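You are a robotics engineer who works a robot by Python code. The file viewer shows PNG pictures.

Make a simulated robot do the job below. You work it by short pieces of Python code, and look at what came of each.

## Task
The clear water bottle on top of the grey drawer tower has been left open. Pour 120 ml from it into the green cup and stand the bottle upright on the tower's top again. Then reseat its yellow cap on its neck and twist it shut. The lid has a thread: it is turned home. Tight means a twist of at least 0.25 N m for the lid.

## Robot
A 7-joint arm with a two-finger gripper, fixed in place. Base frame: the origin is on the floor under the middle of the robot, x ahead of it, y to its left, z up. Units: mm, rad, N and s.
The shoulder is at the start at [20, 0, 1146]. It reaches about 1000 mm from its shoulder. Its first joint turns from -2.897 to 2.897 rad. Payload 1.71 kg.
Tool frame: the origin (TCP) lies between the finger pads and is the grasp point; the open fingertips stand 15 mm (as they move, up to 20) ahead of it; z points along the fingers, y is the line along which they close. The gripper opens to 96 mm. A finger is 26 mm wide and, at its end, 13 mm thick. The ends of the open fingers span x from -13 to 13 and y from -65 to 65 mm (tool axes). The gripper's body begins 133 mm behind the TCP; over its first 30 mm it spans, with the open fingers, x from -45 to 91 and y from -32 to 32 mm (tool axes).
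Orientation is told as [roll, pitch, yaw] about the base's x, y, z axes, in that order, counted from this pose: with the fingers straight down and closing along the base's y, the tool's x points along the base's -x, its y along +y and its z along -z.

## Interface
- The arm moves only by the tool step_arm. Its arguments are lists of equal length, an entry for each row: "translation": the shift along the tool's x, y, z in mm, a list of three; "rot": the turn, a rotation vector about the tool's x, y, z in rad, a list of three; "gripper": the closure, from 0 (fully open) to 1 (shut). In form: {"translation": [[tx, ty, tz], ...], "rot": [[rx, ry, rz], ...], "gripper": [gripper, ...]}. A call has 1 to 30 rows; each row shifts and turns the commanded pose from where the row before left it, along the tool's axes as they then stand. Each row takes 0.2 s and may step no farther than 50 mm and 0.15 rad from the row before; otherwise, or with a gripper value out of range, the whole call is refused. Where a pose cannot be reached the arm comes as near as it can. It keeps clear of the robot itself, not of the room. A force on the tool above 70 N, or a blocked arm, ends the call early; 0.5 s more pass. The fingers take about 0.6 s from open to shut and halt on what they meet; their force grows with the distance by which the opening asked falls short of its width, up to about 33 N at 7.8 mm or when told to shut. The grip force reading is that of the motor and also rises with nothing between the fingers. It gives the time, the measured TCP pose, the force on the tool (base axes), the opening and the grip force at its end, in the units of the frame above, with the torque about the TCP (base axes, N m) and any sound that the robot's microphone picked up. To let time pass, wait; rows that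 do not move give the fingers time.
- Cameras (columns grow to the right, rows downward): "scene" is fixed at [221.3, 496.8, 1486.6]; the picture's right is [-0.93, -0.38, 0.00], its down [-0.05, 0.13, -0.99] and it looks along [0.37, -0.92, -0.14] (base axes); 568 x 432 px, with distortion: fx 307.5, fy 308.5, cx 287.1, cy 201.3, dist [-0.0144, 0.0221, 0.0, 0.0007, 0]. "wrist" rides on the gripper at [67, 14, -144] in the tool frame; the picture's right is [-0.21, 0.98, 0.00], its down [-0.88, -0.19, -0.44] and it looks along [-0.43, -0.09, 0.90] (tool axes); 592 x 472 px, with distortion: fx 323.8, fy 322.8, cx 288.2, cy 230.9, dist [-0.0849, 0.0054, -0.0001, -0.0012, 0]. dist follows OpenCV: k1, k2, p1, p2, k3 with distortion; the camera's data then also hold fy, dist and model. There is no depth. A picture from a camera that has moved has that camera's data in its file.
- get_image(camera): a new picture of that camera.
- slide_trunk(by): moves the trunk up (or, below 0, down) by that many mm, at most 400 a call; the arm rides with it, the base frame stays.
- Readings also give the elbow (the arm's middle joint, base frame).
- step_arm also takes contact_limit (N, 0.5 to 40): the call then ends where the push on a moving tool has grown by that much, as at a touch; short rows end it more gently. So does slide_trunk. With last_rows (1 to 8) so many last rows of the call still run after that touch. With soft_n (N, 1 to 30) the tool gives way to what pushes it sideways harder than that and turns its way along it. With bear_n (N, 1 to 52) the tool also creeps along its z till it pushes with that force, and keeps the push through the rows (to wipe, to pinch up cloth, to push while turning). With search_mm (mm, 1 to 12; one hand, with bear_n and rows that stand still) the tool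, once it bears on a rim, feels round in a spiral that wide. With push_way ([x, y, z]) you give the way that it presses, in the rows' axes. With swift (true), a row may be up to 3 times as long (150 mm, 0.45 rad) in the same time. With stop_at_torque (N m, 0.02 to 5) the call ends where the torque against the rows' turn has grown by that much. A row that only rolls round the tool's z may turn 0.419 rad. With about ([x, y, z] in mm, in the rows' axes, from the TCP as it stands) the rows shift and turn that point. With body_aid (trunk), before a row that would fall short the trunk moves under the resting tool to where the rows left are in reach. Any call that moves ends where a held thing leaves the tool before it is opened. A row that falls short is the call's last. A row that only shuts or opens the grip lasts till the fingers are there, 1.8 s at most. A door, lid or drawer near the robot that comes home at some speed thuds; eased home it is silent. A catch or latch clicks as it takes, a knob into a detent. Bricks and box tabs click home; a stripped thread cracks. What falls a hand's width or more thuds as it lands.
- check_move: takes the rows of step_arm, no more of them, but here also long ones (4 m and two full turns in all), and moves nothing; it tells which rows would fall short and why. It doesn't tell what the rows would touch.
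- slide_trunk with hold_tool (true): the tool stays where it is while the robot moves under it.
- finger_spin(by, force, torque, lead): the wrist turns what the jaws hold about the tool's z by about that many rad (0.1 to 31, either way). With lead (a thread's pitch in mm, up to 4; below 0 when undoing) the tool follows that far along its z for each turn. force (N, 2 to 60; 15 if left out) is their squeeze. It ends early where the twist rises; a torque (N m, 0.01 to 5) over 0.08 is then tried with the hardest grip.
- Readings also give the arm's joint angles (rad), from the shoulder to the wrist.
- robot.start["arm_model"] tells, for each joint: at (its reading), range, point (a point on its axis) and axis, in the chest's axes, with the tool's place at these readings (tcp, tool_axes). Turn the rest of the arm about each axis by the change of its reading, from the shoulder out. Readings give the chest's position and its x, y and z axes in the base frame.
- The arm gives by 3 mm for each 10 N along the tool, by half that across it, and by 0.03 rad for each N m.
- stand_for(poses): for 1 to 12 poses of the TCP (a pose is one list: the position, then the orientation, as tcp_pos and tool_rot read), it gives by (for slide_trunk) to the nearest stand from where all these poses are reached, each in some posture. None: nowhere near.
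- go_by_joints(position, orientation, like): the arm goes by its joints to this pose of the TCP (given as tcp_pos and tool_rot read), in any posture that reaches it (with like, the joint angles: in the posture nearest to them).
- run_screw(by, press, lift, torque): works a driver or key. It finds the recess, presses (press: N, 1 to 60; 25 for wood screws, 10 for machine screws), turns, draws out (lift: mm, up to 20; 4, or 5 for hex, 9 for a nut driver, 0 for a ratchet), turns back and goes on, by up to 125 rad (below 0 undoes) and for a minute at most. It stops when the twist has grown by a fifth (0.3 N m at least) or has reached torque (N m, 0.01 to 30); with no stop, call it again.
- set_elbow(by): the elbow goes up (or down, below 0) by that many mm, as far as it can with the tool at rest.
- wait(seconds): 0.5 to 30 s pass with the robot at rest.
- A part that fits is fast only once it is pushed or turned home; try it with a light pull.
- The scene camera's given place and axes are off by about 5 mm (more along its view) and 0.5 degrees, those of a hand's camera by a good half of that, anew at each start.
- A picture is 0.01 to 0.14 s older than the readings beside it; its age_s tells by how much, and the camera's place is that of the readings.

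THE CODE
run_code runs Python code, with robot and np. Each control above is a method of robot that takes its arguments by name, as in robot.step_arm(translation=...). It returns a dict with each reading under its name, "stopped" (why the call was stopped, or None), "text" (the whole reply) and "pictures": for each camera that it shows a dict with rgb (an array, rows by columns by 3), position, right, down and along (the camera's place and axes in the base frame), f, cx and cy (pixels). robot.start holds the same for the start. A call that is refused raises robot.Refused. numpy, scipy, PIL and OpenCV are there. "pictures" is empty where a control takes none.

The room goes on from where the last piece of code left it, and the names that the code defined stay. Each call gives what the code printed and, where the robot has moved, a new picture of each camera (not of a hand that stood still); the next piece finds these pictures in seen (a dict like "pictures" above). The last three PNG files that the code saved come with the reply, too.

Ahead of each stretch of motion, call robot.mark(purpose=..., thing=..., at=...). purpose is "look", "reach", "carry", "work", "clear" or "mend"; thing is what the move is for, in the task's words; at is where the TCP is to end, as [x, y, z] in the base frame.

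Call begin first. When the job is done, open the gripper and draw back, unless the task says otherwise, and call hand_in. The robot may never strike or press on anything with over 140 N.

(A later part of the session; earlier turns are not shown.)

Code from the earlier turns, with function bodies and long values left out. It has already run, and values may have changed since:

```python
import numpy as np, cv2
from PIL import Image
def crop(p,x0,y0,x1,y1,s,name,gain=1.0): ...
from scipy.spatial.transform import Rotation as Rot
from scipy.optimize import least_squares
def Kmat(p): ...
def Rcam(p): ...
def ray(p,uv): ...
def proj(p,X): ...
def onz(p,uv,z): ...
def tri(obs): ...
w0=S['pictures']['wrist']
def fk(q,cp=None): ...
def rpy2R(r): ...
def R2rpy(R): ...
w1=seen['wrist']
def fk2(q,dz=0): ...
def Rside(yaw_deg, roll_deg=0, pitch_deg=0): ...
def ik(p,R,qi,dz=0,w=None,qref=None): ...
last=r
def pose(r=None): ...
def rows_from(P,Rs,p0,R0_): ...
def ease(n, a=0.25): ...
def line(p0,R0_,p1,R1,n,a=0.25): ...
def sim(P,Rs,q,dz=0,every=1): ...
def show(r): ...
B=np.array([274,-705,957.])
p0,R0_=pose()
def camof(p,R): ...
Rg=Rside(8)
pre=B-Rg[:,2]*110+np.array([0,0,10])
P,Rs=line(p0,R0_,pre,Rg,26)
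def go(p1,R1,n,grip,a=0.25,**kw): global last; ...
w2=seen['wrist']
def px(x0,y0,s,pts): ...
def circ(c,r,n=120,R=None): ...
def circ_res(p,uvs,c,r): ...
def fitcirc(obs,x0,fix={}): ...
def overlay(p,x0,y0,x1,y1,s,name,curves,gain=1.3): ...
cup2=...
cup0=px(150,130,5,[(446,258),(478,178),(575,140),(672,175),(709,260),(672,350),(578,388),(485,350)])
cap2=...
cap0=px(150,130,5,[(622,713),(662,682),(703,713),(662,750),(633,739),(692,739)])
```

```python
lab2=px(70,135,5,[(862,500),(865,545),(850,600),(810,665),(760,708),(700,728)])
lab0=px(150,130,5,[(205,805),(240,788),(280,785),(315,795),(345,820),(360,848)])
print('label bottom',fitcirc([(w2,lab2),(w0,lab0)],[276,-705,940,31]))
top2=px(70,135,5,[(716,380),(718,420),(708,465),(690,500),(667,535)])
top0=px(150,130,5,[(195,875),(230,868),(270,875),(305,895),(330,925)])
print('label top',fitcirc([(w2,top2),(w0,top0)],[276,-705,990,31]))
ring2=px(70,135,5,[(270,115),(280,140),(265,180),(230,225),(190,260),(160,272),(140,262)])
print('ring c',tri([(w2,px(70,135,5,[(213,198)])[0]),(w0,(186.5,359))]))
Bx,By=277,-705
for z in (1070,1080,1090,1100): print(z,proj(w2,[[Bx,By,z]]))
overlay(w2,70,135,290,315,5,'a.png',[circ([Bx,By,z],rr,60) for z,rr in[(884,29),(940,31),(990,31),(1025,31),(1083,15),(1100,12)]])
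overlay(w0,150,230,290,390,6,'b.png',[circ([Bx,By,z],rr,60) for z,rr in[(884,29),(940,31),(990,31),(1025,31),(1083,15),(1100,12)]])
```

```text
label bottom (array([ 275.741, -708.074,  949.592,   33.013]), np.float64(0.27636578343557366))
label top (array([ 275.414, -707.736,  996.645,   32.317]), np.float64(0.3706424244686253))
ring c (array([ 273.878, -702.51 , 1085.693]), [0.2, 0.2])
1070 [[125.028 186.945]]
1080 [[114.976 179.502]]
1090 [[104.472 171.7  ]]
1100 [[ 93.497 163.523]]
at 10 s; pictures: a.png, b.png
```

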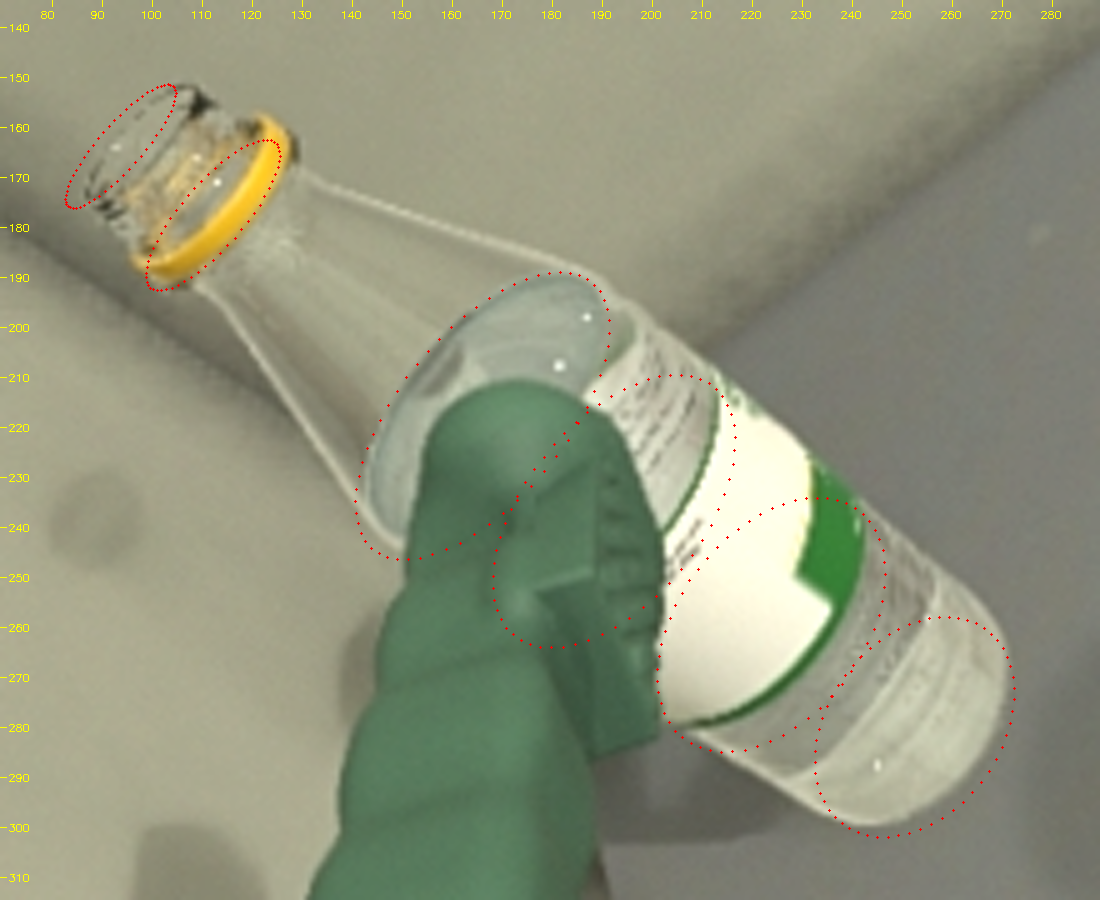

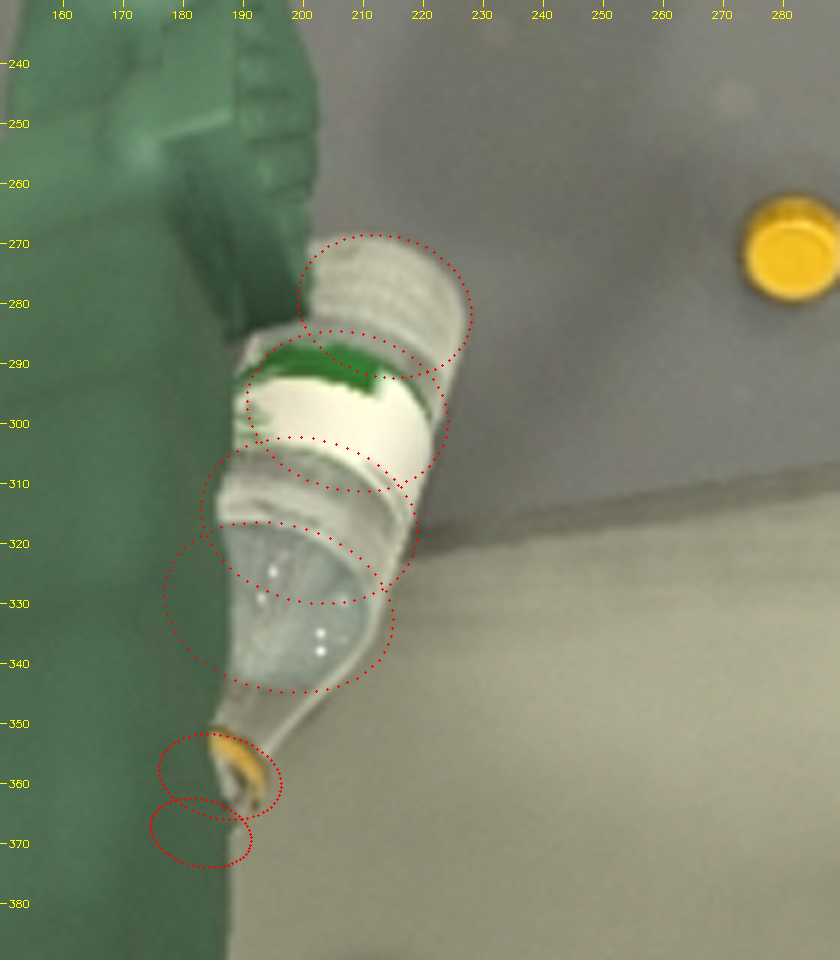

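```python
B=np.array([276,-708,972.])
robot.mark(purpose='reach',thing='clear water bottle',at=B.tolist())
pre=B-Rg[:,2]*110+np.array([0,0,30])
go(pre,Rg,10,0)
```

```text
{'t': 12.9, 'tcp_pos': [260.7, -600.9, 1002.8], 'tool_rot': [1.605, 1.563, -2.972], 'wrist_force': [-0.3, -0.1, -0.1], 'torque': [-0.02, 0.01, -0.01], 'finger_gap': 95.8, 'grip_force': 0.0, 'joint angles': [0.777, 1.007, -0.346, 2.168, -2.691, 1.45, 0.274], 'elbow': [270.2, -260.5, 1330.3], 'stopped': None}
at 13 s; pictures: scene, wrist
```

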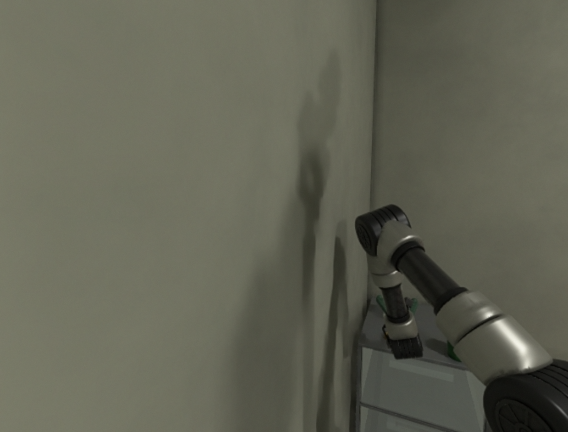

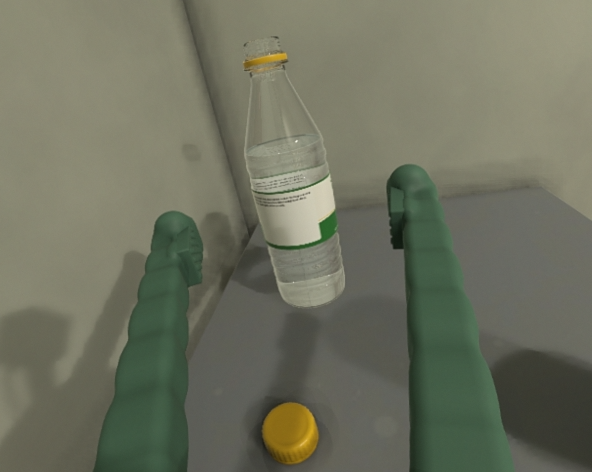

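```python
w3=seen['wrist'];r3=last
def rect(p,O,ex,ey,xr,yr,s,name,curves=(),gain=1.3,tick=10):
    # picture on the plane O+ex*u+ey*v, v upward
    us=np.arange(xr[0],xr[1],1/s);vs=np.arange(yr[1],yr[0],-1/s)
    U,V=np.meshgrid(us,vs);X=np.array(O)+U[...,None]*np.array(ex)+V[...,None]*np.array(ey)
    Y=(X.reshape(-1,3)-p['position'])@Rcam(p);x=Y[:,0]/Y[:,2];y=Y[:,1]/Y[:,2];r2_=x*x+y*y;k1,k2,p1,p2,k3=p['dist']
    g=1+k1*r2_+k2*r2_**2
    mx=(x*g+2*p1*x*y+p2*(r2_+2*x*x))*p['f']+p['cx'];my=(y*g+p1*(r2_+2*y*y)+2*p2*x*y)*p['fy']+p['cy']
    im=cv2.remap(p['rgb'],mx.reshape(U.shape).astype(np.float32),my.reshape(U.shape).astype(np.float32),cv2.INTER_CUBIC)
    im=np.clip(im*float(gain),0,255).astype(np.uint8);raw=im.copy()
    for u in range(int(np.ceil(xr[0]/tick)*tick),int(xr[1]),tick):
        X_=int((u-xr[0])*s);cv2.line(im,(X_,0),(X_,6),(255,255,0),1);cv2.putText(im,str(u),(X_-10,18),0,0.35,(255,255,0),1)
    for v in range(int(np.ceil(yr[0]/tick)*tick),int(yr[1]),tick):
        Y_=int((yr[1]-v)*s);cv2.line(im,(0,Y_),(6,Y_),(255,255,0),1);cv2.putText(im,str(v),(8,Y_+4),0,0.35,(255,255,0),1)
    n=np.cross(ex,ey);C=np.array(p['position'])
    for Xc in curves:
        d=Xc-C;t=((np.array(O)-C)@n)/(d@n);Q=C+d*t[:,None]-np.array(O)
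        for q_ in Q: cv2.circle(im,(int(round((q_@ex-xr[0])*s)),int(round((yr[1]-q_@ey)*s))),1,(255,0,0),-1)
    if name: Image.fromarray(im).save(name)
    return raw
def facing(p,xy):
    d=np.r_[np.array(xy)-p['position'][:2],0];D=np.linalg.norm(d);d/=D;return np.cross(d,[0,0,1]),D
ex,D=facing(w3,[276,-708]);print(D,w3['position'])
_=rect(w3,[276,-708,0],ex,np.array([0,0,1.]),(-55,55),(985,1115),9,'a.png')
_=rect(w3,[276,-708,0],ex,np.array([0,0,1.]),(-55,55),(850,1000),8,'b.png')
crop(w3,250,390,330,472,11,'c.png',1.2)
```

```text
252.99237142649184 [ 227.5 -459.7 1069.3]
at 13 s; pictures: a.png, b.png, c.png
```

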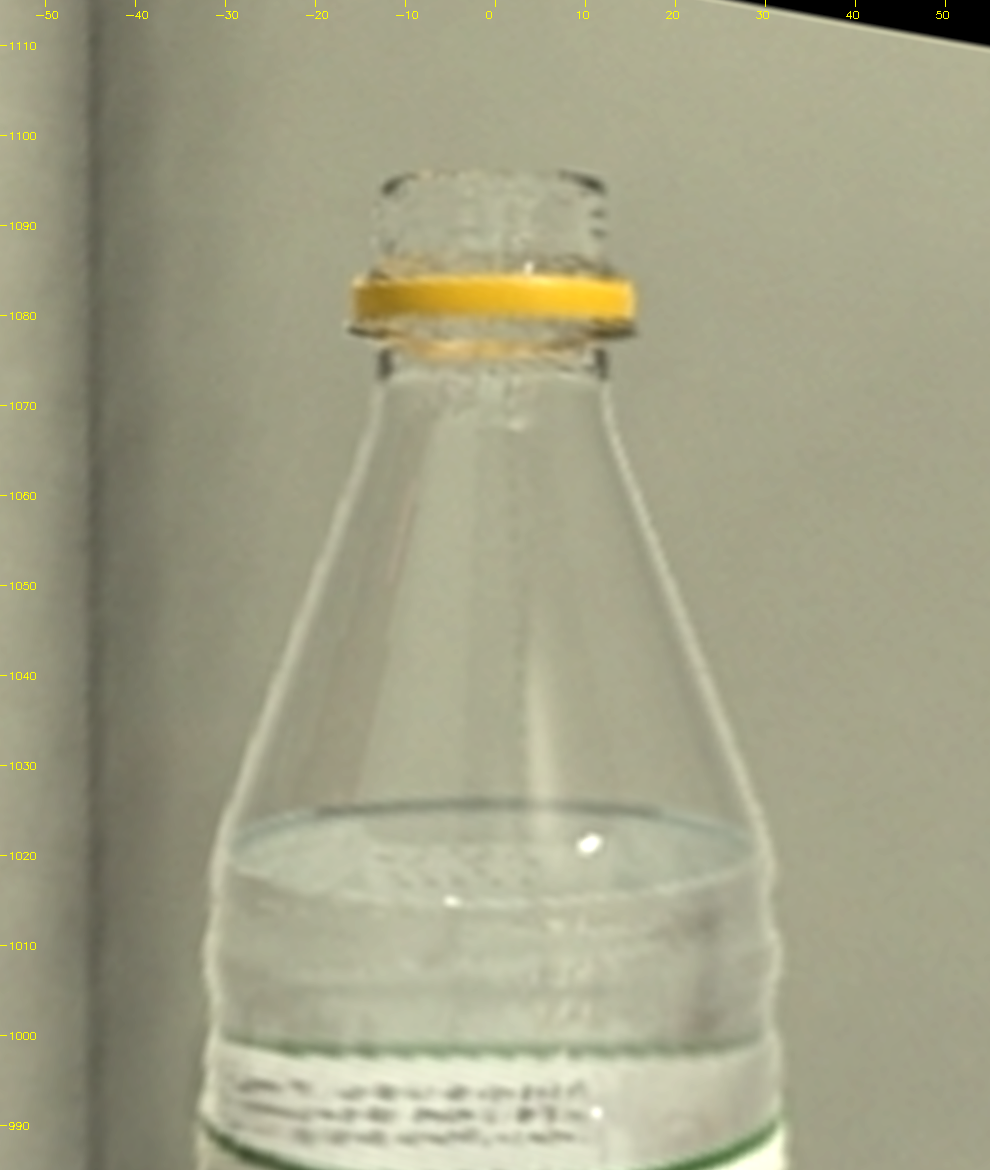

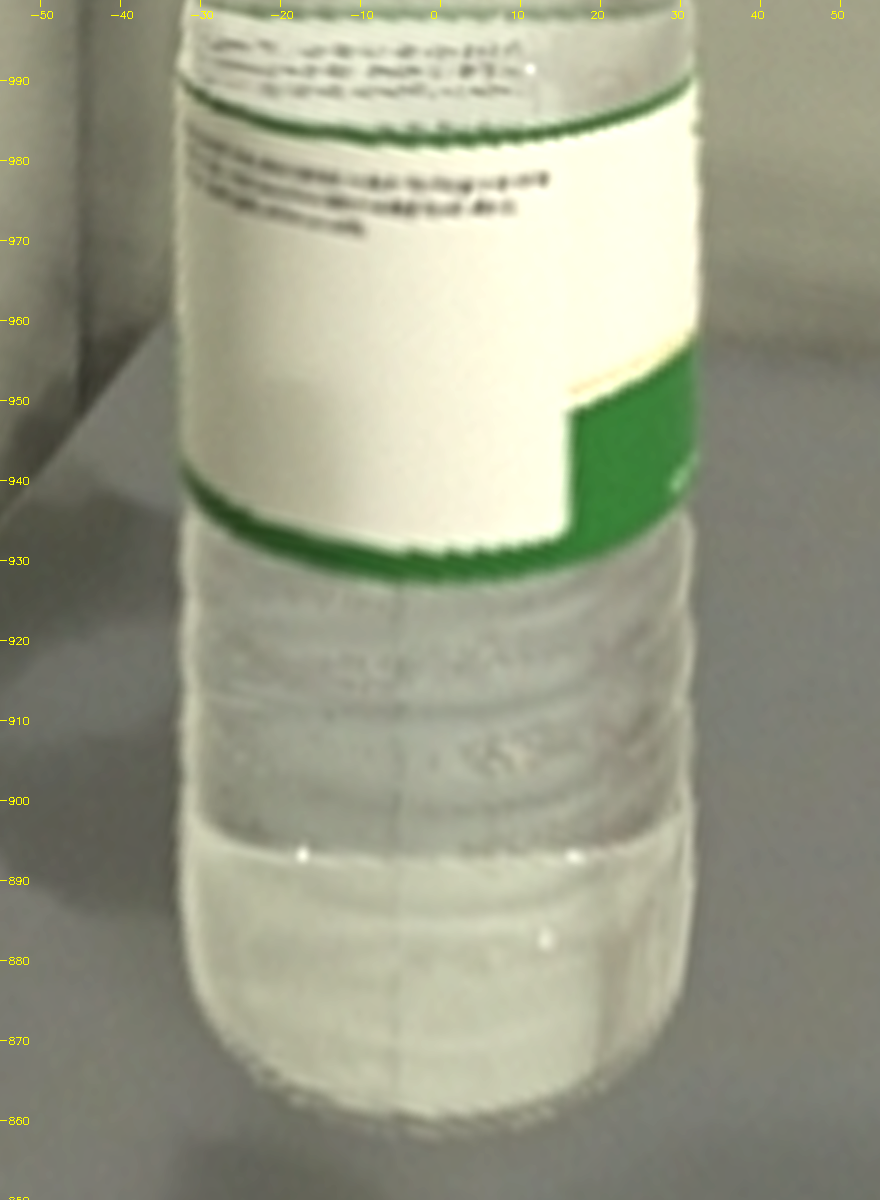

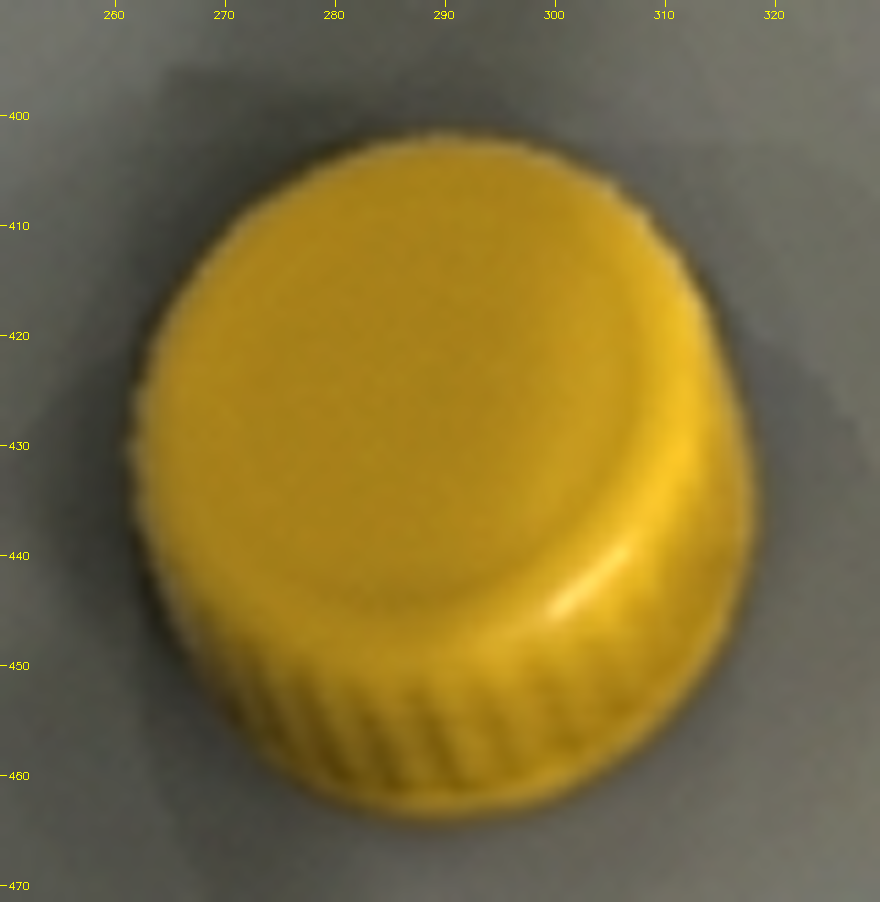

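```python
def rpx(p,O,ex,ey,xr,yr,s,pts): return [tuple(proj(p,np.array(O)+np.array(ex)*(xr[0]+X/s)+np.array(ey)*(yr[1]-Y/s))[0]) for X,Y in pts]
ez=np.array([0,0,1.])
lab3=rpx(w3,[276,-708,0],ex,ez,(-55,55),(850,1000),8,[(190,502),(240,545),(330,574),(440,585),(540,573),(620,547),(680,505)])
top3=rpx(w3,[276,-708,0],ex,ez,(-55,55),(850,1000),8,[(185,80),(240,110),(330,132),(440,140),(540,132),(620,114),(688,80)])
lev3=rpx(w3,[276,-708,0],ex,ez,(-55,55),(985,1115),9,[(228,857),(270,827),(370,808),(495,803),(620,808),(720,827),(760,857),(700,887),(600,901),(495,905),(380,899),(290,886)])
lev2=px(70,135,5,[(370,480),(385,415),(430,350),(490,297),(555,275),(597,290)])
crop(w3,505,165,565,215,12,'a.png',1.6)
crop(w2,340,65,400,115,12,'b.png',1.6)
crop(w0,45,135,105,185,12,'c.png',1.6)
```

```text
at 13 s; pictures: a.png, b.png, c.png
```

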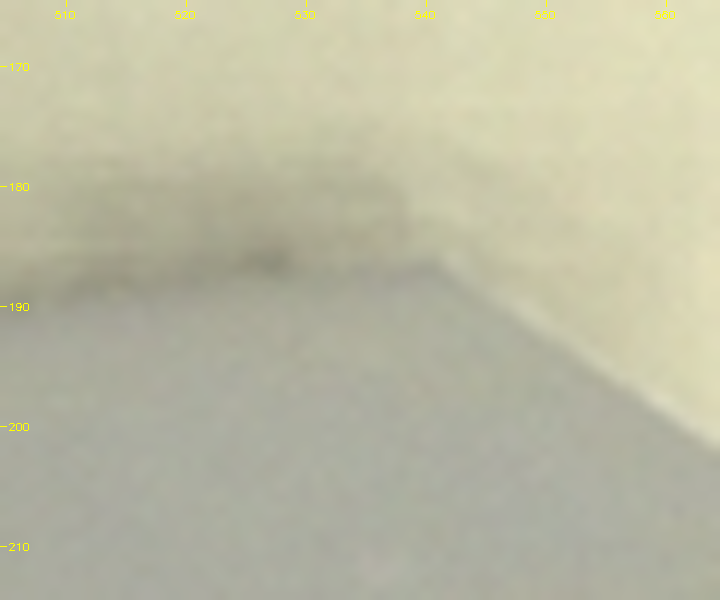

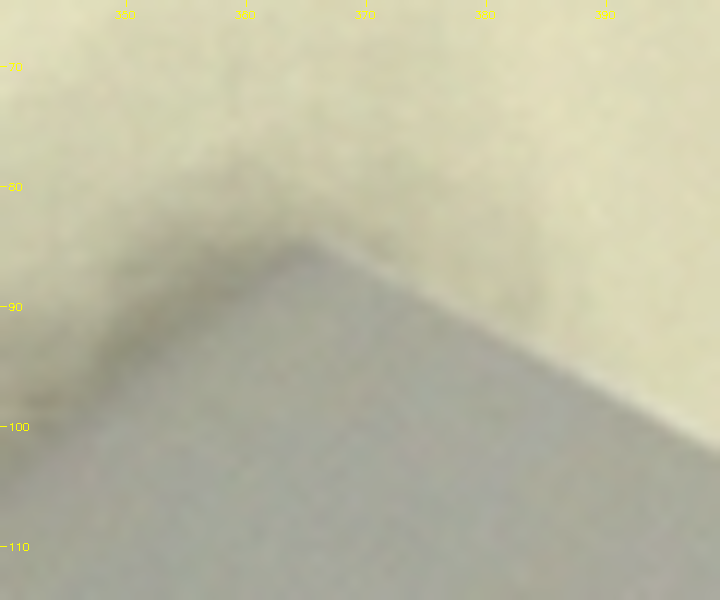

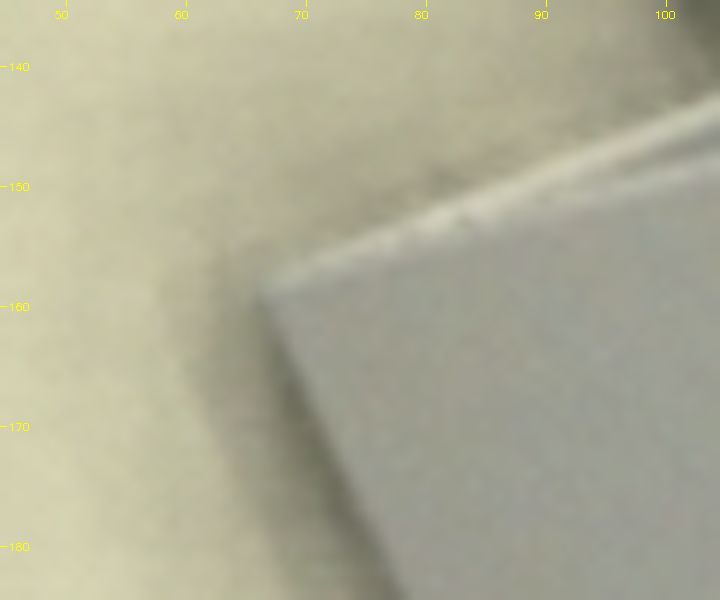

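```python
def corr(p,d):
    c=dict(p);R=Rcam(p);c['position']=np.array(p['position'])+R@d[:3];R2=R@Rot.from_rotvec(d[3:6]).as_matrix()
    c['right'],c['down'],c['along']=R2.T;return c
cap3top=px(250,390,11,[(131,450),(150,345),(230,225),(340,155),(445,131),(560,158),(650,220),(700,295)])
cap3bot=px(250,390,11,[(760,500),(745,600),(690,700),(580,790),(450,826),(330,803),(250,745)])
cap2top=px(260,350,12,[(200,430),(235,300),(310,225),(400,200),(260,580),(215,510)])
cap2bot=px(260,350,12,[(565,270),(615,340),(630,420),(610,520),(550,610),(450,655)])
cap0top=px(150,130,5,[(622,713),(703,713),(662,750),(633,739),(692,739)])
cap0bot=px(150,130,5,[(662,664),(638,674),(686,674)])
def ba(x):
    d=x[:6];W0,W2,W3=corr(w0,d),corr(w2,d),corr(w3,d)
    bx,by,zl,zt,rl,zw,rw=x[6:13];cx,cy,cz,cr=x[13:17];kx,ky,kz,kr,zT=x[17:22];br=np.r_[x[22:24],zT]
    res=[]
    for W,u in((W0,lab0),(W2,lab2),(W3,lab3)): res+=circ_res(W,np.array(u),[bx,by,zl],rl)
    for W,u in((W0,top0),(W2,top2),(W3,top3)): res+=circ_res(W,np.array(u),[bx,by,zt],rl)
    for W,u in((W2,lev2),(W3,lev3)): res+=circ_res(W,np.array(u),[bx,by,zw],rw)
    for W,u in((W0,cup0),(W2,cup2)): res+=circ_res(W,np.array(u),[cx,cy,cz],cr)
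    for W,u in((W0,cap0top),(W2,cap2top),(W3,cap3top)): res+=circ_res(W,np.array(u),[kx,ky,kz],kr-0.3)
    for W,u in((W0,cap0bot),(W2,cap2bot),(W3,cap3bot)): res+=circ_res(W,np.array(u),[kx,ky,zT],kr)
    for W,u in((W0,(66.2,158.5)),(W2,(365.5,84.3)),(W3,(541,186))): res+=list(proj(W,br)[0]-u)
    res=np.array(res)/0.5
    return np.r_[res,d[:3]/np.array([2,2,3]),d[3:]/0.005]
x0=np.r_[np.zeros(6),276,-708,946,994,32,1020,30,70,-541,984,37,278,-565,896,15.4,883,-15,-881]
sc=np.r_[1,1,1,.003,.003,.003,np.ones(18)]
def lsq(f,x0,sc):
    s=least_squares(lambda y:f(x0+(y-100)*sc),np.full(len(x0),100.),diff_step=1e-4);return x0+(s.x-100)*sc,s
x,s=lsq(ba,x0,sc);sd=np.sqrt(np.diag(np.linalg.inv(s.jac.T@s.jac)))*sc
print(x,sd,np.sqrt(np.mean(s.fun**2)),sep='\n')
dcam=x[:6]
```

```text
[   3.032   -1.937    3.942   -0.002   -0.011   -0.012  277.578 -711.811  945.067  993.384   32.625 1020.551   29.703   69.861 -544.981  984.686   36.242
  275.715 -567.066  895.855   15.435  883.723  -12.82  -887.446]
[1.184 1.078 2.237 0.002 0.002 0.002 1.654 1.609 1.608 1.578 0.347 1.562 0.206 1.577 1.523 1.631 0.13  1.727 1.529 1.816 0.191 1.794 1.72  2.142]
0.8691334235347186
at 13 s; pictures: none, as the robot has not moved
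```

```python
B=np.array([277,-710.5,970.])
robot.mark(purpose='reach',thing='clear water bottle',at=B.tolist())
go(B,Rg,8,0)
w4=seen['wrist'] if False else last['pictures'].get('wrist')
print(last['pictures'].keys())
```

```text
{'t': 15.0, 'tcp_pos': [277.7, -710.2, 971.3], 'tool_rot': [-2.309, 1.57, -0.595], 'wrist_force': [0.4, 0.6, -0.1], 'torque': [0.03, -0.01, -0.01], 'finger_gap': 95.8, 'grip_force': 0.0, 'joint angles': [0.873, 1.152, -0.37, 1.782, -2.742, 1.23, 0.239], 'elbow': [254.3, -299.9, 1276.5], 'stopped': None}
dict_keys([])
at 15 s; pictures: scene, wrist
```

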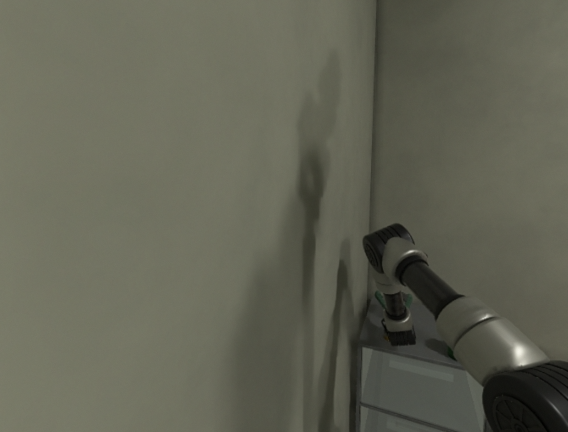

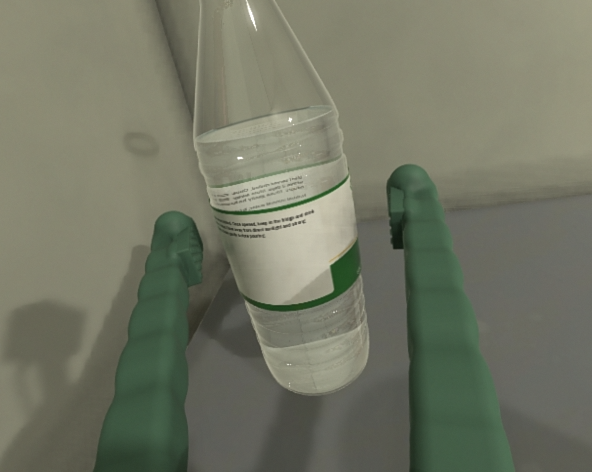

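```python
w4=seen['wrist'];r4=last
ex4,D4=facing(w4,[277,-710]);print(D4,w4['position'])
_=rect(w4,[277,-710,0],ex4,ez,(-75,75),(925,1065),7,'a.png')
_=rect(w4,[277,-710,0],ex4,ez,(-45,45),(970,1065),12,'b.png')
p,R=pose()
for nm,W in (('raw',w4),('corr',corr(w4,dcam))):
    print(nm,proj(W,[p+R@np.array(v) for v in[(0,-56,8),(0,56,8),(13,-56,8),(13,56,8),(0,0,0)]]))
z0=robot.wait(seconds=8);print(z0['mean force'],z0['torque'])
```

```text
145.1579140109143 [ 242.1 -569.1 1038.4]
raw [[184.653 239.072]
 [394.726 198.915]
 [176.17  217.487]
 [392.921 174.598]
 [286.568 226.105]]
corr [[180.353 240.833]
 [395.534 202.533]
 [171.724 218.849]
 [393.882 177.57 ]
 [283.826 229.209]]
[-0.04, -0.06, 0.04] [0.0, -0.05, 0.02]
at 23 s; pictures: scene, wrist, a.png, b.png
```

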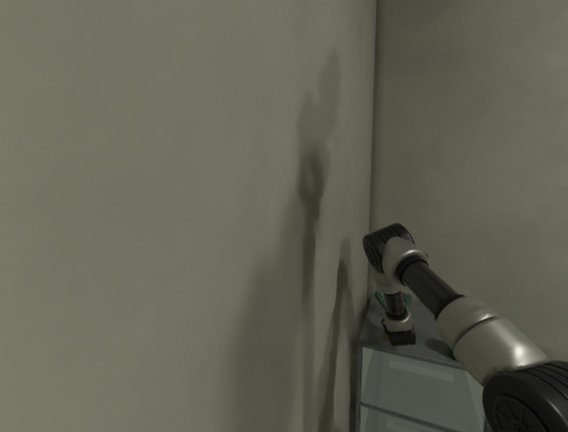

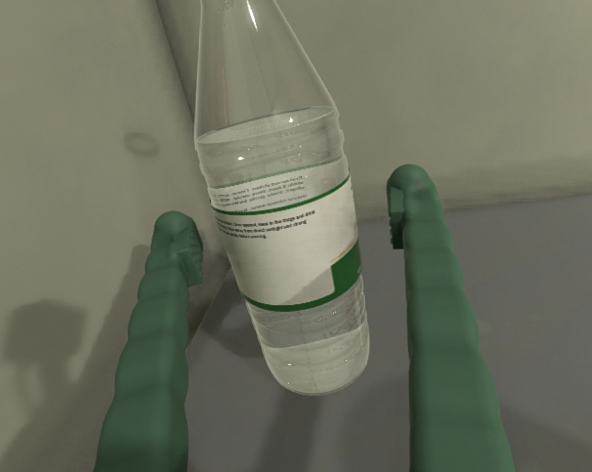

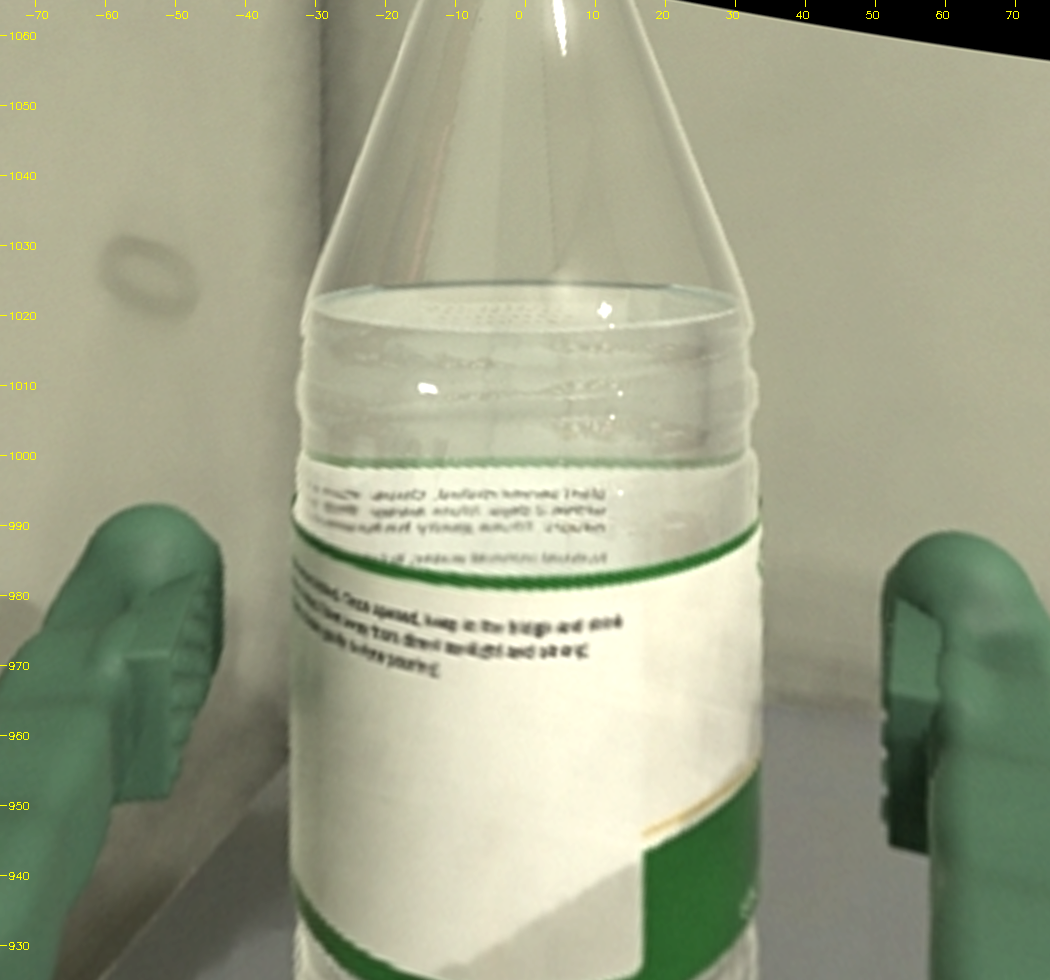

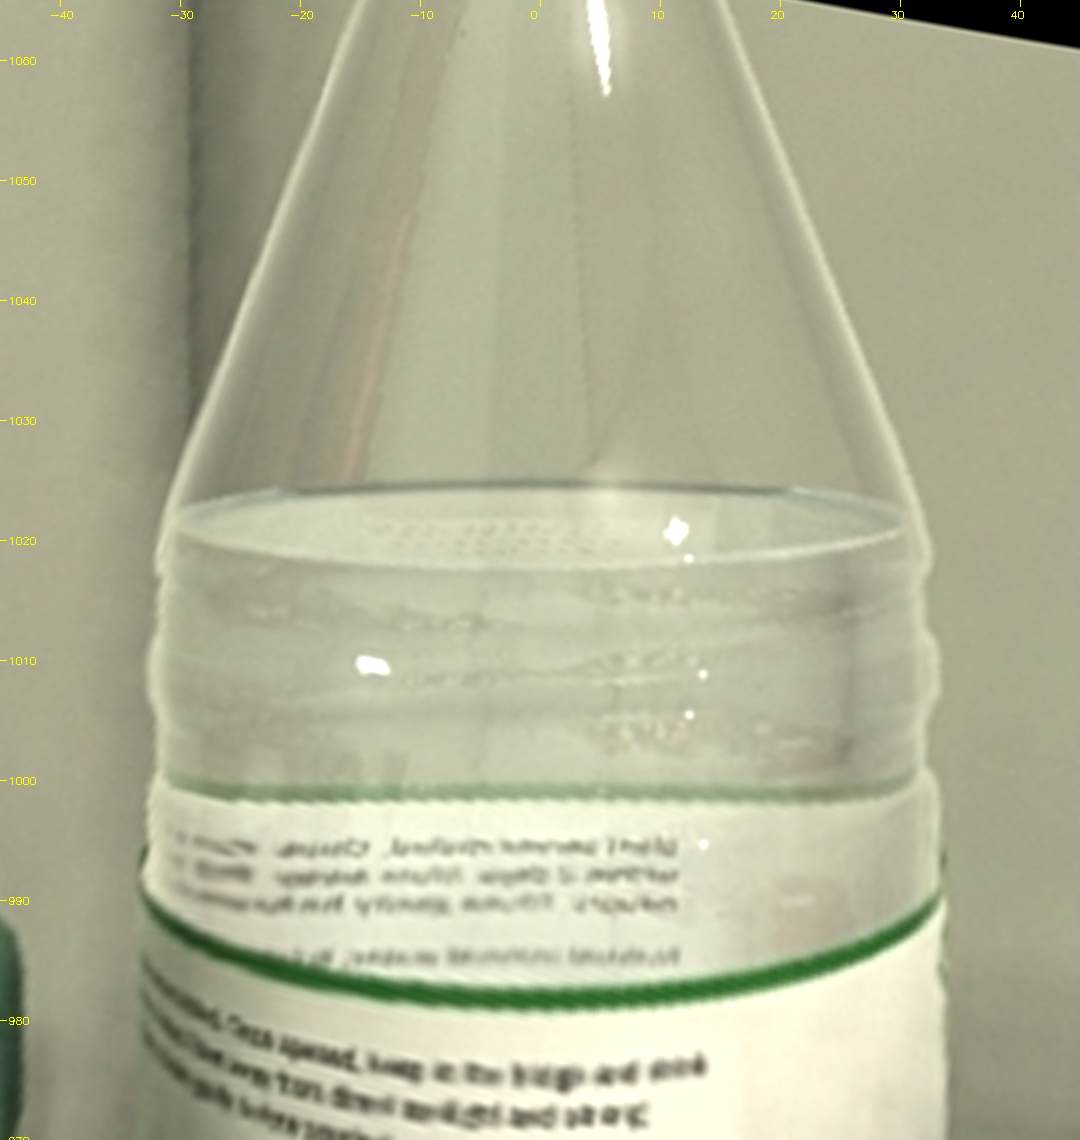

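```python
w4b=seen['wrist'];r4b=z0
G=0.39
robot.mark(purpose='reach',thing='clear water bottle',at=B.tolist())
g=[0.2,0.3,0.35,G,G,G]
last=robot.step_arm(translation=[[0,0,0]]*6,rot=[[0,0,0]]*6,gripper=g);show(last)
```

```text
{'t': 24.7, 'tcp_pos': [278.0, -709.7, 971.4], 'tool_rot': [-2.972, 1.562, -1.256], 'wrist_force': [2.2, -0.5, 2.0], 'mean force': [0.85, 0.14, 0.9], 'torque': [0.03, -0.07, 0.04], 'finger_gap': 61.9, 'grip_force': 11.8, 'joint angles': [0.873, 1.157, -0.37, 1.782, -2.742, 1.239, 0.243], 'elbow': [255.7, -301.1, 1273.7], 'stopped': None}
at 25 s; pictures: scene, wrist
```

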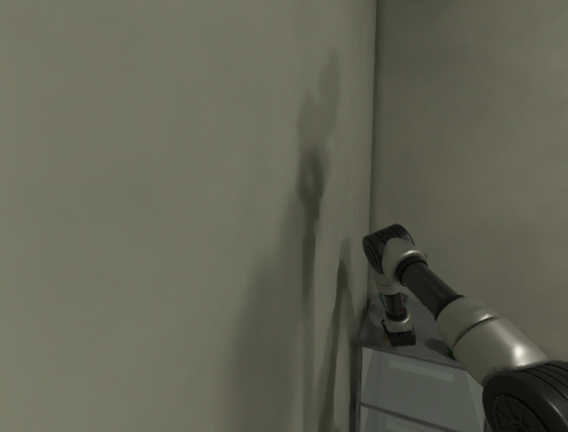

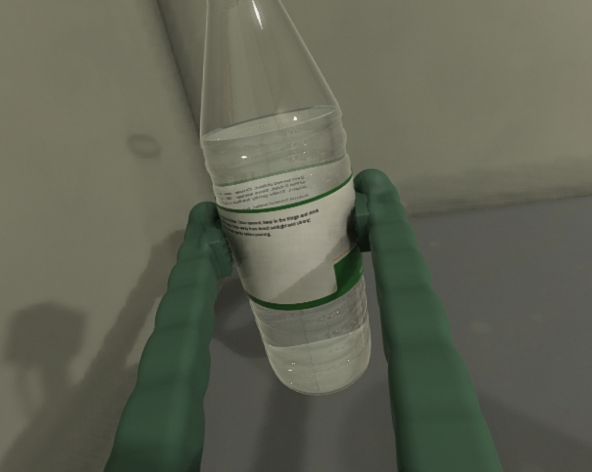

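```python
w5=seen['wrist'];r5=last
ZT=883.5
prof=np.array([(885,25),(890,29.5),(898,31),(1008,31),(1020,30.2),(1025,28.8),(1030,27),(1040,23.2),(1050,19.4),(1060,15.6),(1070,12.2),(1076,11),(1095.5,11)])
def vol(theta,zc,prof=prof):
    # volume (ml) under a level plane that cuts the axis at height zc, tilt theta
    z=np.linspace(prof[0,0],prof[-1,0],2000);rr=np.interp(z,prof[:,0],prof[:,1])
    if theta<1e-6: A=np.pi*rr**2*(z<zc)
    else:
        u=np.clip((zc-z)/np.tan(theta)/rr,-1,1);A=rr**2*(np.arcsin(u)+u*np.sqrt(1-u*u)+np.pi/2)
    return A.sum()*(z[1]-z[0])/1000
def vmax(theta,head=0,rl=11,prof=prof): return vol(theta,prof[-1,0]-(rl-head/np.sin(theta))*np.tan(theta),prof)
V0=vol(0,1021.3);print(V0,vol(0,1096))
for th in range(70,90): print(th,[round(V0-vmax(np.radians(th),h),1) for h in(0,1,2,3)])
```

```text
405.91639830499093 487.95158059050215
70 [np.float64(-45.3), np.float64(-49.3), np.float64(-53.2), np.float64(-56.9)]
71 [np.float64(-40.1), np.float64(-44.5), np.float64(-48.7), np.float64(-52.7)]
72 [np.float64(-34.2), np.float64(-39.0), np.float64(-43.5), np.float64(-47.9)]
73 [np.float64(-27.6), np.float64(-32.7), np.float64(-37.7), np.float64(-42.4)]
74 [np.float64(-19.9), np.float64(-25.5), np.float64(-30.9), np.float64(-36.1)]
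75 [np.float64(-11.2), np.float64(-17.3), np.float64(-23.2), np.float64(-28.9)]
76 [np.float64(-1.0), np.float64(-7.7), np.float64(-14.2), np.float64(-20.5)]
77 [np.float64(10.8), np.float64(3.5), np.float64(-3.7), np.float64(-10.6)]
78 [np.float64(24.8), np.float64(16.6), np.float64(8.7), np.float64(1.1)]
79 [np.float64(41.2), np.float64(32.2), np.float64(23.5), np.float64(15.0)]
80 [np.float64(59.6), np.float64(50.1), np.float64(40.7), np.float64(31.5)]
81 [np.float64(79.6), np.float64(69.7), np.float64(59.8), np.float64(50.0)]
82 [np.float64(100.7), np.float64(90.5), np.float64(80.2), np.float64(70.1)]
83 [np.float64(122.5), np.float64(112.1), np.float64(101.6), np.float64(91.2)]
84 [np.float64(144.8), np.float64(134.3), np.float64(123.7), np.float64(113.1)]
85 [np.float64(167.4), np.float64(156.8), np.float64(146.2), np.float64(135.4)]
86 [np.float64(190.1), np.float64(179.6), np.float64(168.9), np.float64(158.1)]
87 [np.float64(212.7), np.float64(202.3), np.float64(191.6), np.float64(180.9)]
88 [np.float64(235.2), np.float64(224.8), np.float64(214.3), np.float64(203.7)]
89 [np.float64(257.2), np.float64(247.1), np.float64(236.7), np.float64(226.2)]
at 25 s; pictures: none, as the robot has not moved
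```

```python
YAW=8
CUP=np.array([70,-543,984.5]);CAP=np.array([276.5,-566.5,896])
HT=1095.5-971.4;HB=971.4-ZT
LIPT=np.array([HT,11,0])
pdir=Rside(YAW)[:,1]
LIP=CUP-pdir*12+np.array([0,0,22])
def pourpose(th,lip=None):
    R=Rside(YAW,th);return (LIP if lip is None else lip)-R@LIPT,R
def spline(W,n,a=0.25,wts=None):
    W=np.array(W,float);d=np.linalg.norm(np.diff(W*(1 if wts is None else np.array(wts)),axis=0),axis=1);t=np.r_[0,np.cumsum(d)]/d.sum()
    from scipy.interpolate import PchipInterpolator
    return PchipInterpolator(t,W)(np.minimum(ease(n,a),1))
pa,Ra=pose()
pe,Re=pourpose(68)
W=[[*pa,0],[pa[0]-1,pa[1]+3,pa[2]+25,0],[256,-640,1020,17],[222,-558,1008,47],[*pe,68]]
Q=spline(W,24,0.25,[1,1,1,2.5])
Pc=[q_[:3] for q_ in Q];Rc=[Rside(YAW,q_[3]) for q_ in Q]
zz=np.linspace(ZT,1095.5,60);rr=np.interp(zz,prof[:,0],prof[:,1])+1.5;rr[(zz>1077)&(zz<1085)]=16
tt=np.linspace(0,2*np.pi,24);BP=np.array([[z-971.4,r_*np.cos(t),r_*np.sin(t)] for z,r_ in zip(zz,rr) for t in tt])
def clear(p,R):
    X=BP@R.T+p;rim=circ(CUP,36.5,48)
    return round(X[:,2].min()-ZT),round(np.linalg.norm(X[:,None]-rim[None],axis=2).min()),round(np.linalg.norm(X-CAP,axis=1).min()-15)
for q_,p,R in zip(Q,Pc,Rc): print(q_.round(1),clear(p,R))
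for th in(72,76,80,84): print(th,pourpose(th)[0],clear(*pourpose(th)))
Pa=Pc+[pourpose(t)[0] for t in(72,76,80,84)];Ra_=Rc+[pourpose(t)[1] for t in(72,76,80,84)]
tr,ro=rows_from(Pa,Ra_,pa,Ra)
print(robot.check_move(translation=tr,rot=ro,gripper=[0.43]*len(tr))['text'])
_=sim(Pa,Ra_,np.array(last['joint angles']),every=6)
```

```text
[ 278.  -709.6  975.6    0. ] (4, 197, 96)
[ 277.8 -709.1  982.9    0. ] (11, 197, 96)
[ 277.4 -707.9  991.8    0. ] (20, 196, 96)
[ 276.6 -705.6  998.6    0.1] (27, 194, 95)
[ 274.6 -698.9 1004.7    1.4] (33, 189, 90)
[ 271.1 -687.2 1010.6    4.1] (37, 180, 80)
[ 266.7 -672.8 1015.2    7.8] (41, 169, 69)
[ 262.  -657.8 1018.4   11.9] (43, 158, 57)
[ 257.4 -643.9 1019.9   15.8] (45, 147, 47)
[ 253.2 -632.2 1019.9   19.4] (45, 138, 39)
[ 248.9 -620.5 1019.3   23.1] (45, 128, 32)
[ 244.4 -608.7 1018.3   26.9] (44, 118, 27)
[ 239.9 -597.2 1016.8   30.9] (44, 108, 23)
[ 235.3 -586.1 1015.    35. ] (44, 98, 21)
[ 230.7 -575.5 1012.8   39.1] (44, 87, 19)
[ 226.1 -565.9 1010.4   43.3] (45, 77, 19)
[ 221.6 -557.2 1007.7   47.4] (45, 68, 20)
[ 217.1 -549.3 1003.3   51.6] (44, 58, 22)
[ 212.6 -542.   996.6   55.8] (42, 47, 23)
[ 208.6 -536.   989.    59.6] (38, 36, 23)
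[ 205.3 -531.4  982.1   62.8] (34, 25, 23)
[ 202.7 -528.1  976.6   65.2] (31, 17, 23)
[ 201.  -526.   972.6   67. ] (29, 10, 23)
[ 199.9 -524.7  970.2   68. ] (28, 6, 23)
72 [ 202.127 -524.431  978.613] (41, 9, 33)
76 [ 203.76  -524.201  987.151] (54, 11, 43)
80 [ 204.8   -524.055  995.783] (68, 13, 54)
84 [ 205.241 -523.993 1004.468] (81, 15, 66)
every row is in reach
0 [ 278. -710.  976.] [ 0.83  1.17 -0.36  1.72 -2.67  1.18  0.16] 0.0 elbow [ 250. -293. 1274.] wrist [ 242. -455.  976.]
6 [ 267. -673. 1015.] [ 0.82  1.04 -0.33  1.9  -2.7   1.25  0.28] 0.0 elbow [ 238. -276. 1323.] wrist [ 231. -418. 1015.]
12 [ 240. -597. 1017.] [ 0.88  0.96 -0.19  2.17 -2.7   1.48  0.65] 0.0 elbow [ 216. -276. 1349.] wrist [ 204. -343. 1017.]
18 [ 213. -542.  997.] [ 0.99  1.   -0.05  2.33 -2.72  1.72  1.07] 0.0 elbow [ 195. -301. 1335.] wrist [ 177. -288.  996.]
24 [ 202. -524.  979.] [ 1.07  1.06  0.04  2.36 -2.74  1.84  1.31] 0.0 elbow [ 178. -323. 1314.] wrist [ 166. -270.  978.]
27 [ 205. -524. 1004.] [ 1.12  0.98  0.11  2.39 -2.76  1.82  1.45] 0.0 elbow [ 156. -320. 1340.] wrist [ 169. -270. 1004.]
at 25 s; pictures: scene, wrist
```

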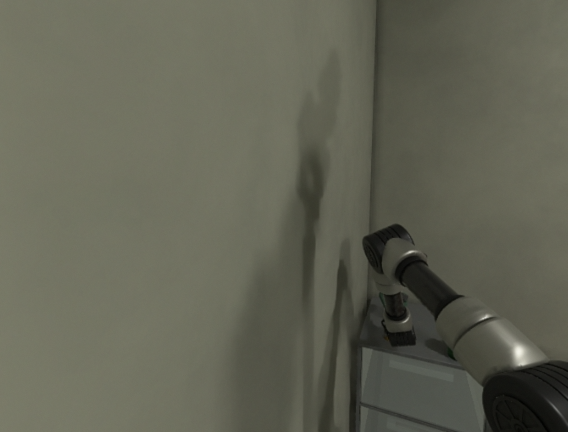

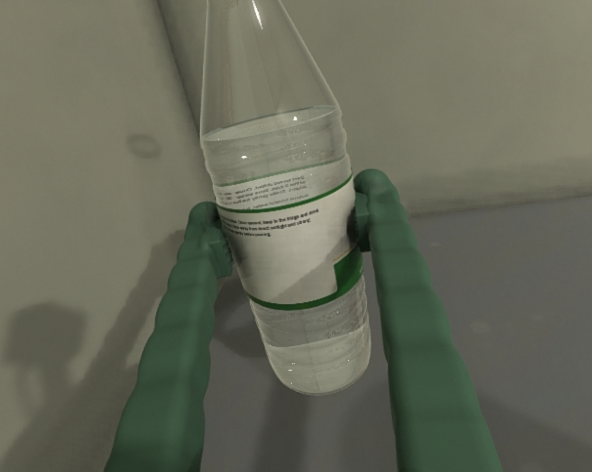

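```python
G=0.43
def lipat(th): return CUP-pdir*12+np.array([0,0,np.interp(th,[66,76,80],[35,24,22])])
pe,Re=pourpose(66,lipat(66))
W=[[*pa,0],[pa[0]-1,pa[1]+3,pa[2]+25,0],[256,-640,1020,17],[222,-560,1010,46],[*pe,66]]
Q=spline(W,25,0.3,[1,1,1,2.5])
Pc=[pa]*2+[q_[:3] for q_ in Q];Rc=[Ra]*2+[Rside(YAW,q_[3]) for q_ in Q]
print([clear(p,R) for p,R in zip(Pc,Rc)][-8:])
tr,ro=rows_from(Pc,Rc,pa,Ra)
robot.mark(purpose='carry',thing='clear water bottle',at=pe.tolist())
last=robot.step_arm(translation=tr,rot=ro,gripper=[G]*len(tr));show(last)
def tilt(r=None):
    p,R=pose(r);return np.degrees(np.arccos(R[2,0])),p+R@LIPT
print(tilt(),lipat(66))
f0=robot.wait(seconds=15);show(f0);last=f0;print(tilt())
```

```text
[(47, 66, 22), (46, 56, 24), (43, 47, 25), (41, 37, 26), (39, 29, 27), (37, 23, 27), (35, 18, 28), (34, 15, 28)]
{'t': 30.7, 'tcp_pos': [198.7, -523.6, 979.3], 'tool_rot': [-1.562, 0.424, 0.143], 'wrist_force': [0.3, -0.3, -3.6], 'torque': [0.05, 0.23, -0.02], 'finger_gap': 61.3, 'grip_force': 19.8, 'joint angles': [0.958, 1.052, -0.176, 2.421, -2.751, 1.812, 1.429], 'elbow': [225.9, -303.5, 1313.5], 'stopped': None}
(np.float64(65.7065894864531), array([  82.251, -540.269, 1020.33 ])) [  81.883 -541.33  1019.5  ]
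{'t': 45.9, 'tcp_pos': [198.3, -523.8, 978.9], 'tool_rot': [-1.567, 0.418, 0.14], 'wrist_force': [-0.5, -0.2, -3.9], 'mean force': [0.04, -0.06, -4.13], 'torque': [0.02, 0.24, -0.03], 'finger_gap': 61.3, 'grip_force': 19.7, 'joint angles': [0.96, 1.056, -0.173, 2.419, -2.747, 1.817, 1.433], 'elbow': [227.6, -306.0, 1313.3], 'stopped': None}
(np.float64(66.0503641635316), array([  81.567, -540.208, 1019.223]))
at 46 s; pictures: scene, wrist
```

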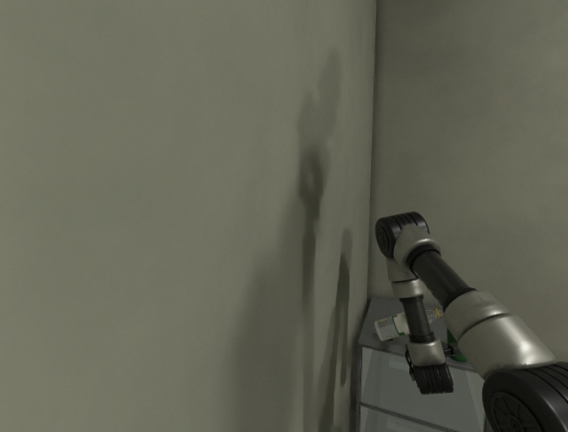

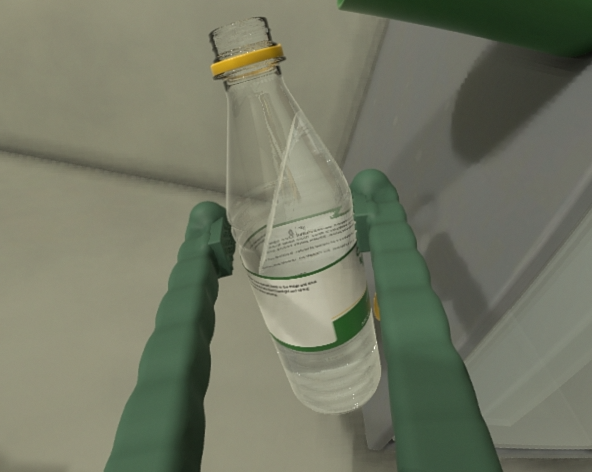

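```python
w6=seen['wrist'];r6=last;s6=seen['scene']
p,R=pose()
print('cap expected',proj(w6,[CAP,CAP-[0,0,12]]),proj(corr(w6,dcam),[[275.7,-567,896],[275.7,-567,884]]))
_=rect(w6,p,R[:,1],R[:,0],(-70,90),(-150,110),4.5,'a.png')
crop(w6,350,270,410,340,10,'b.png',1.4)
crop(s6,350,280,500,380,7,'c.png',1.6)
w6b=robot.get_image(camera='wrist')['pictures']['wrist']
print(np.abs(w6b['rgb'].astype(float)-w6['rgb']).mean())
```

```text
cap expected [[374.59  296.049]
 [389.148 298.47 ]] [[375.08  298.972]
 [389.925 301.637]]
6.716556201328447
at 46 s; pictures: a.png, b.png, c.png
```

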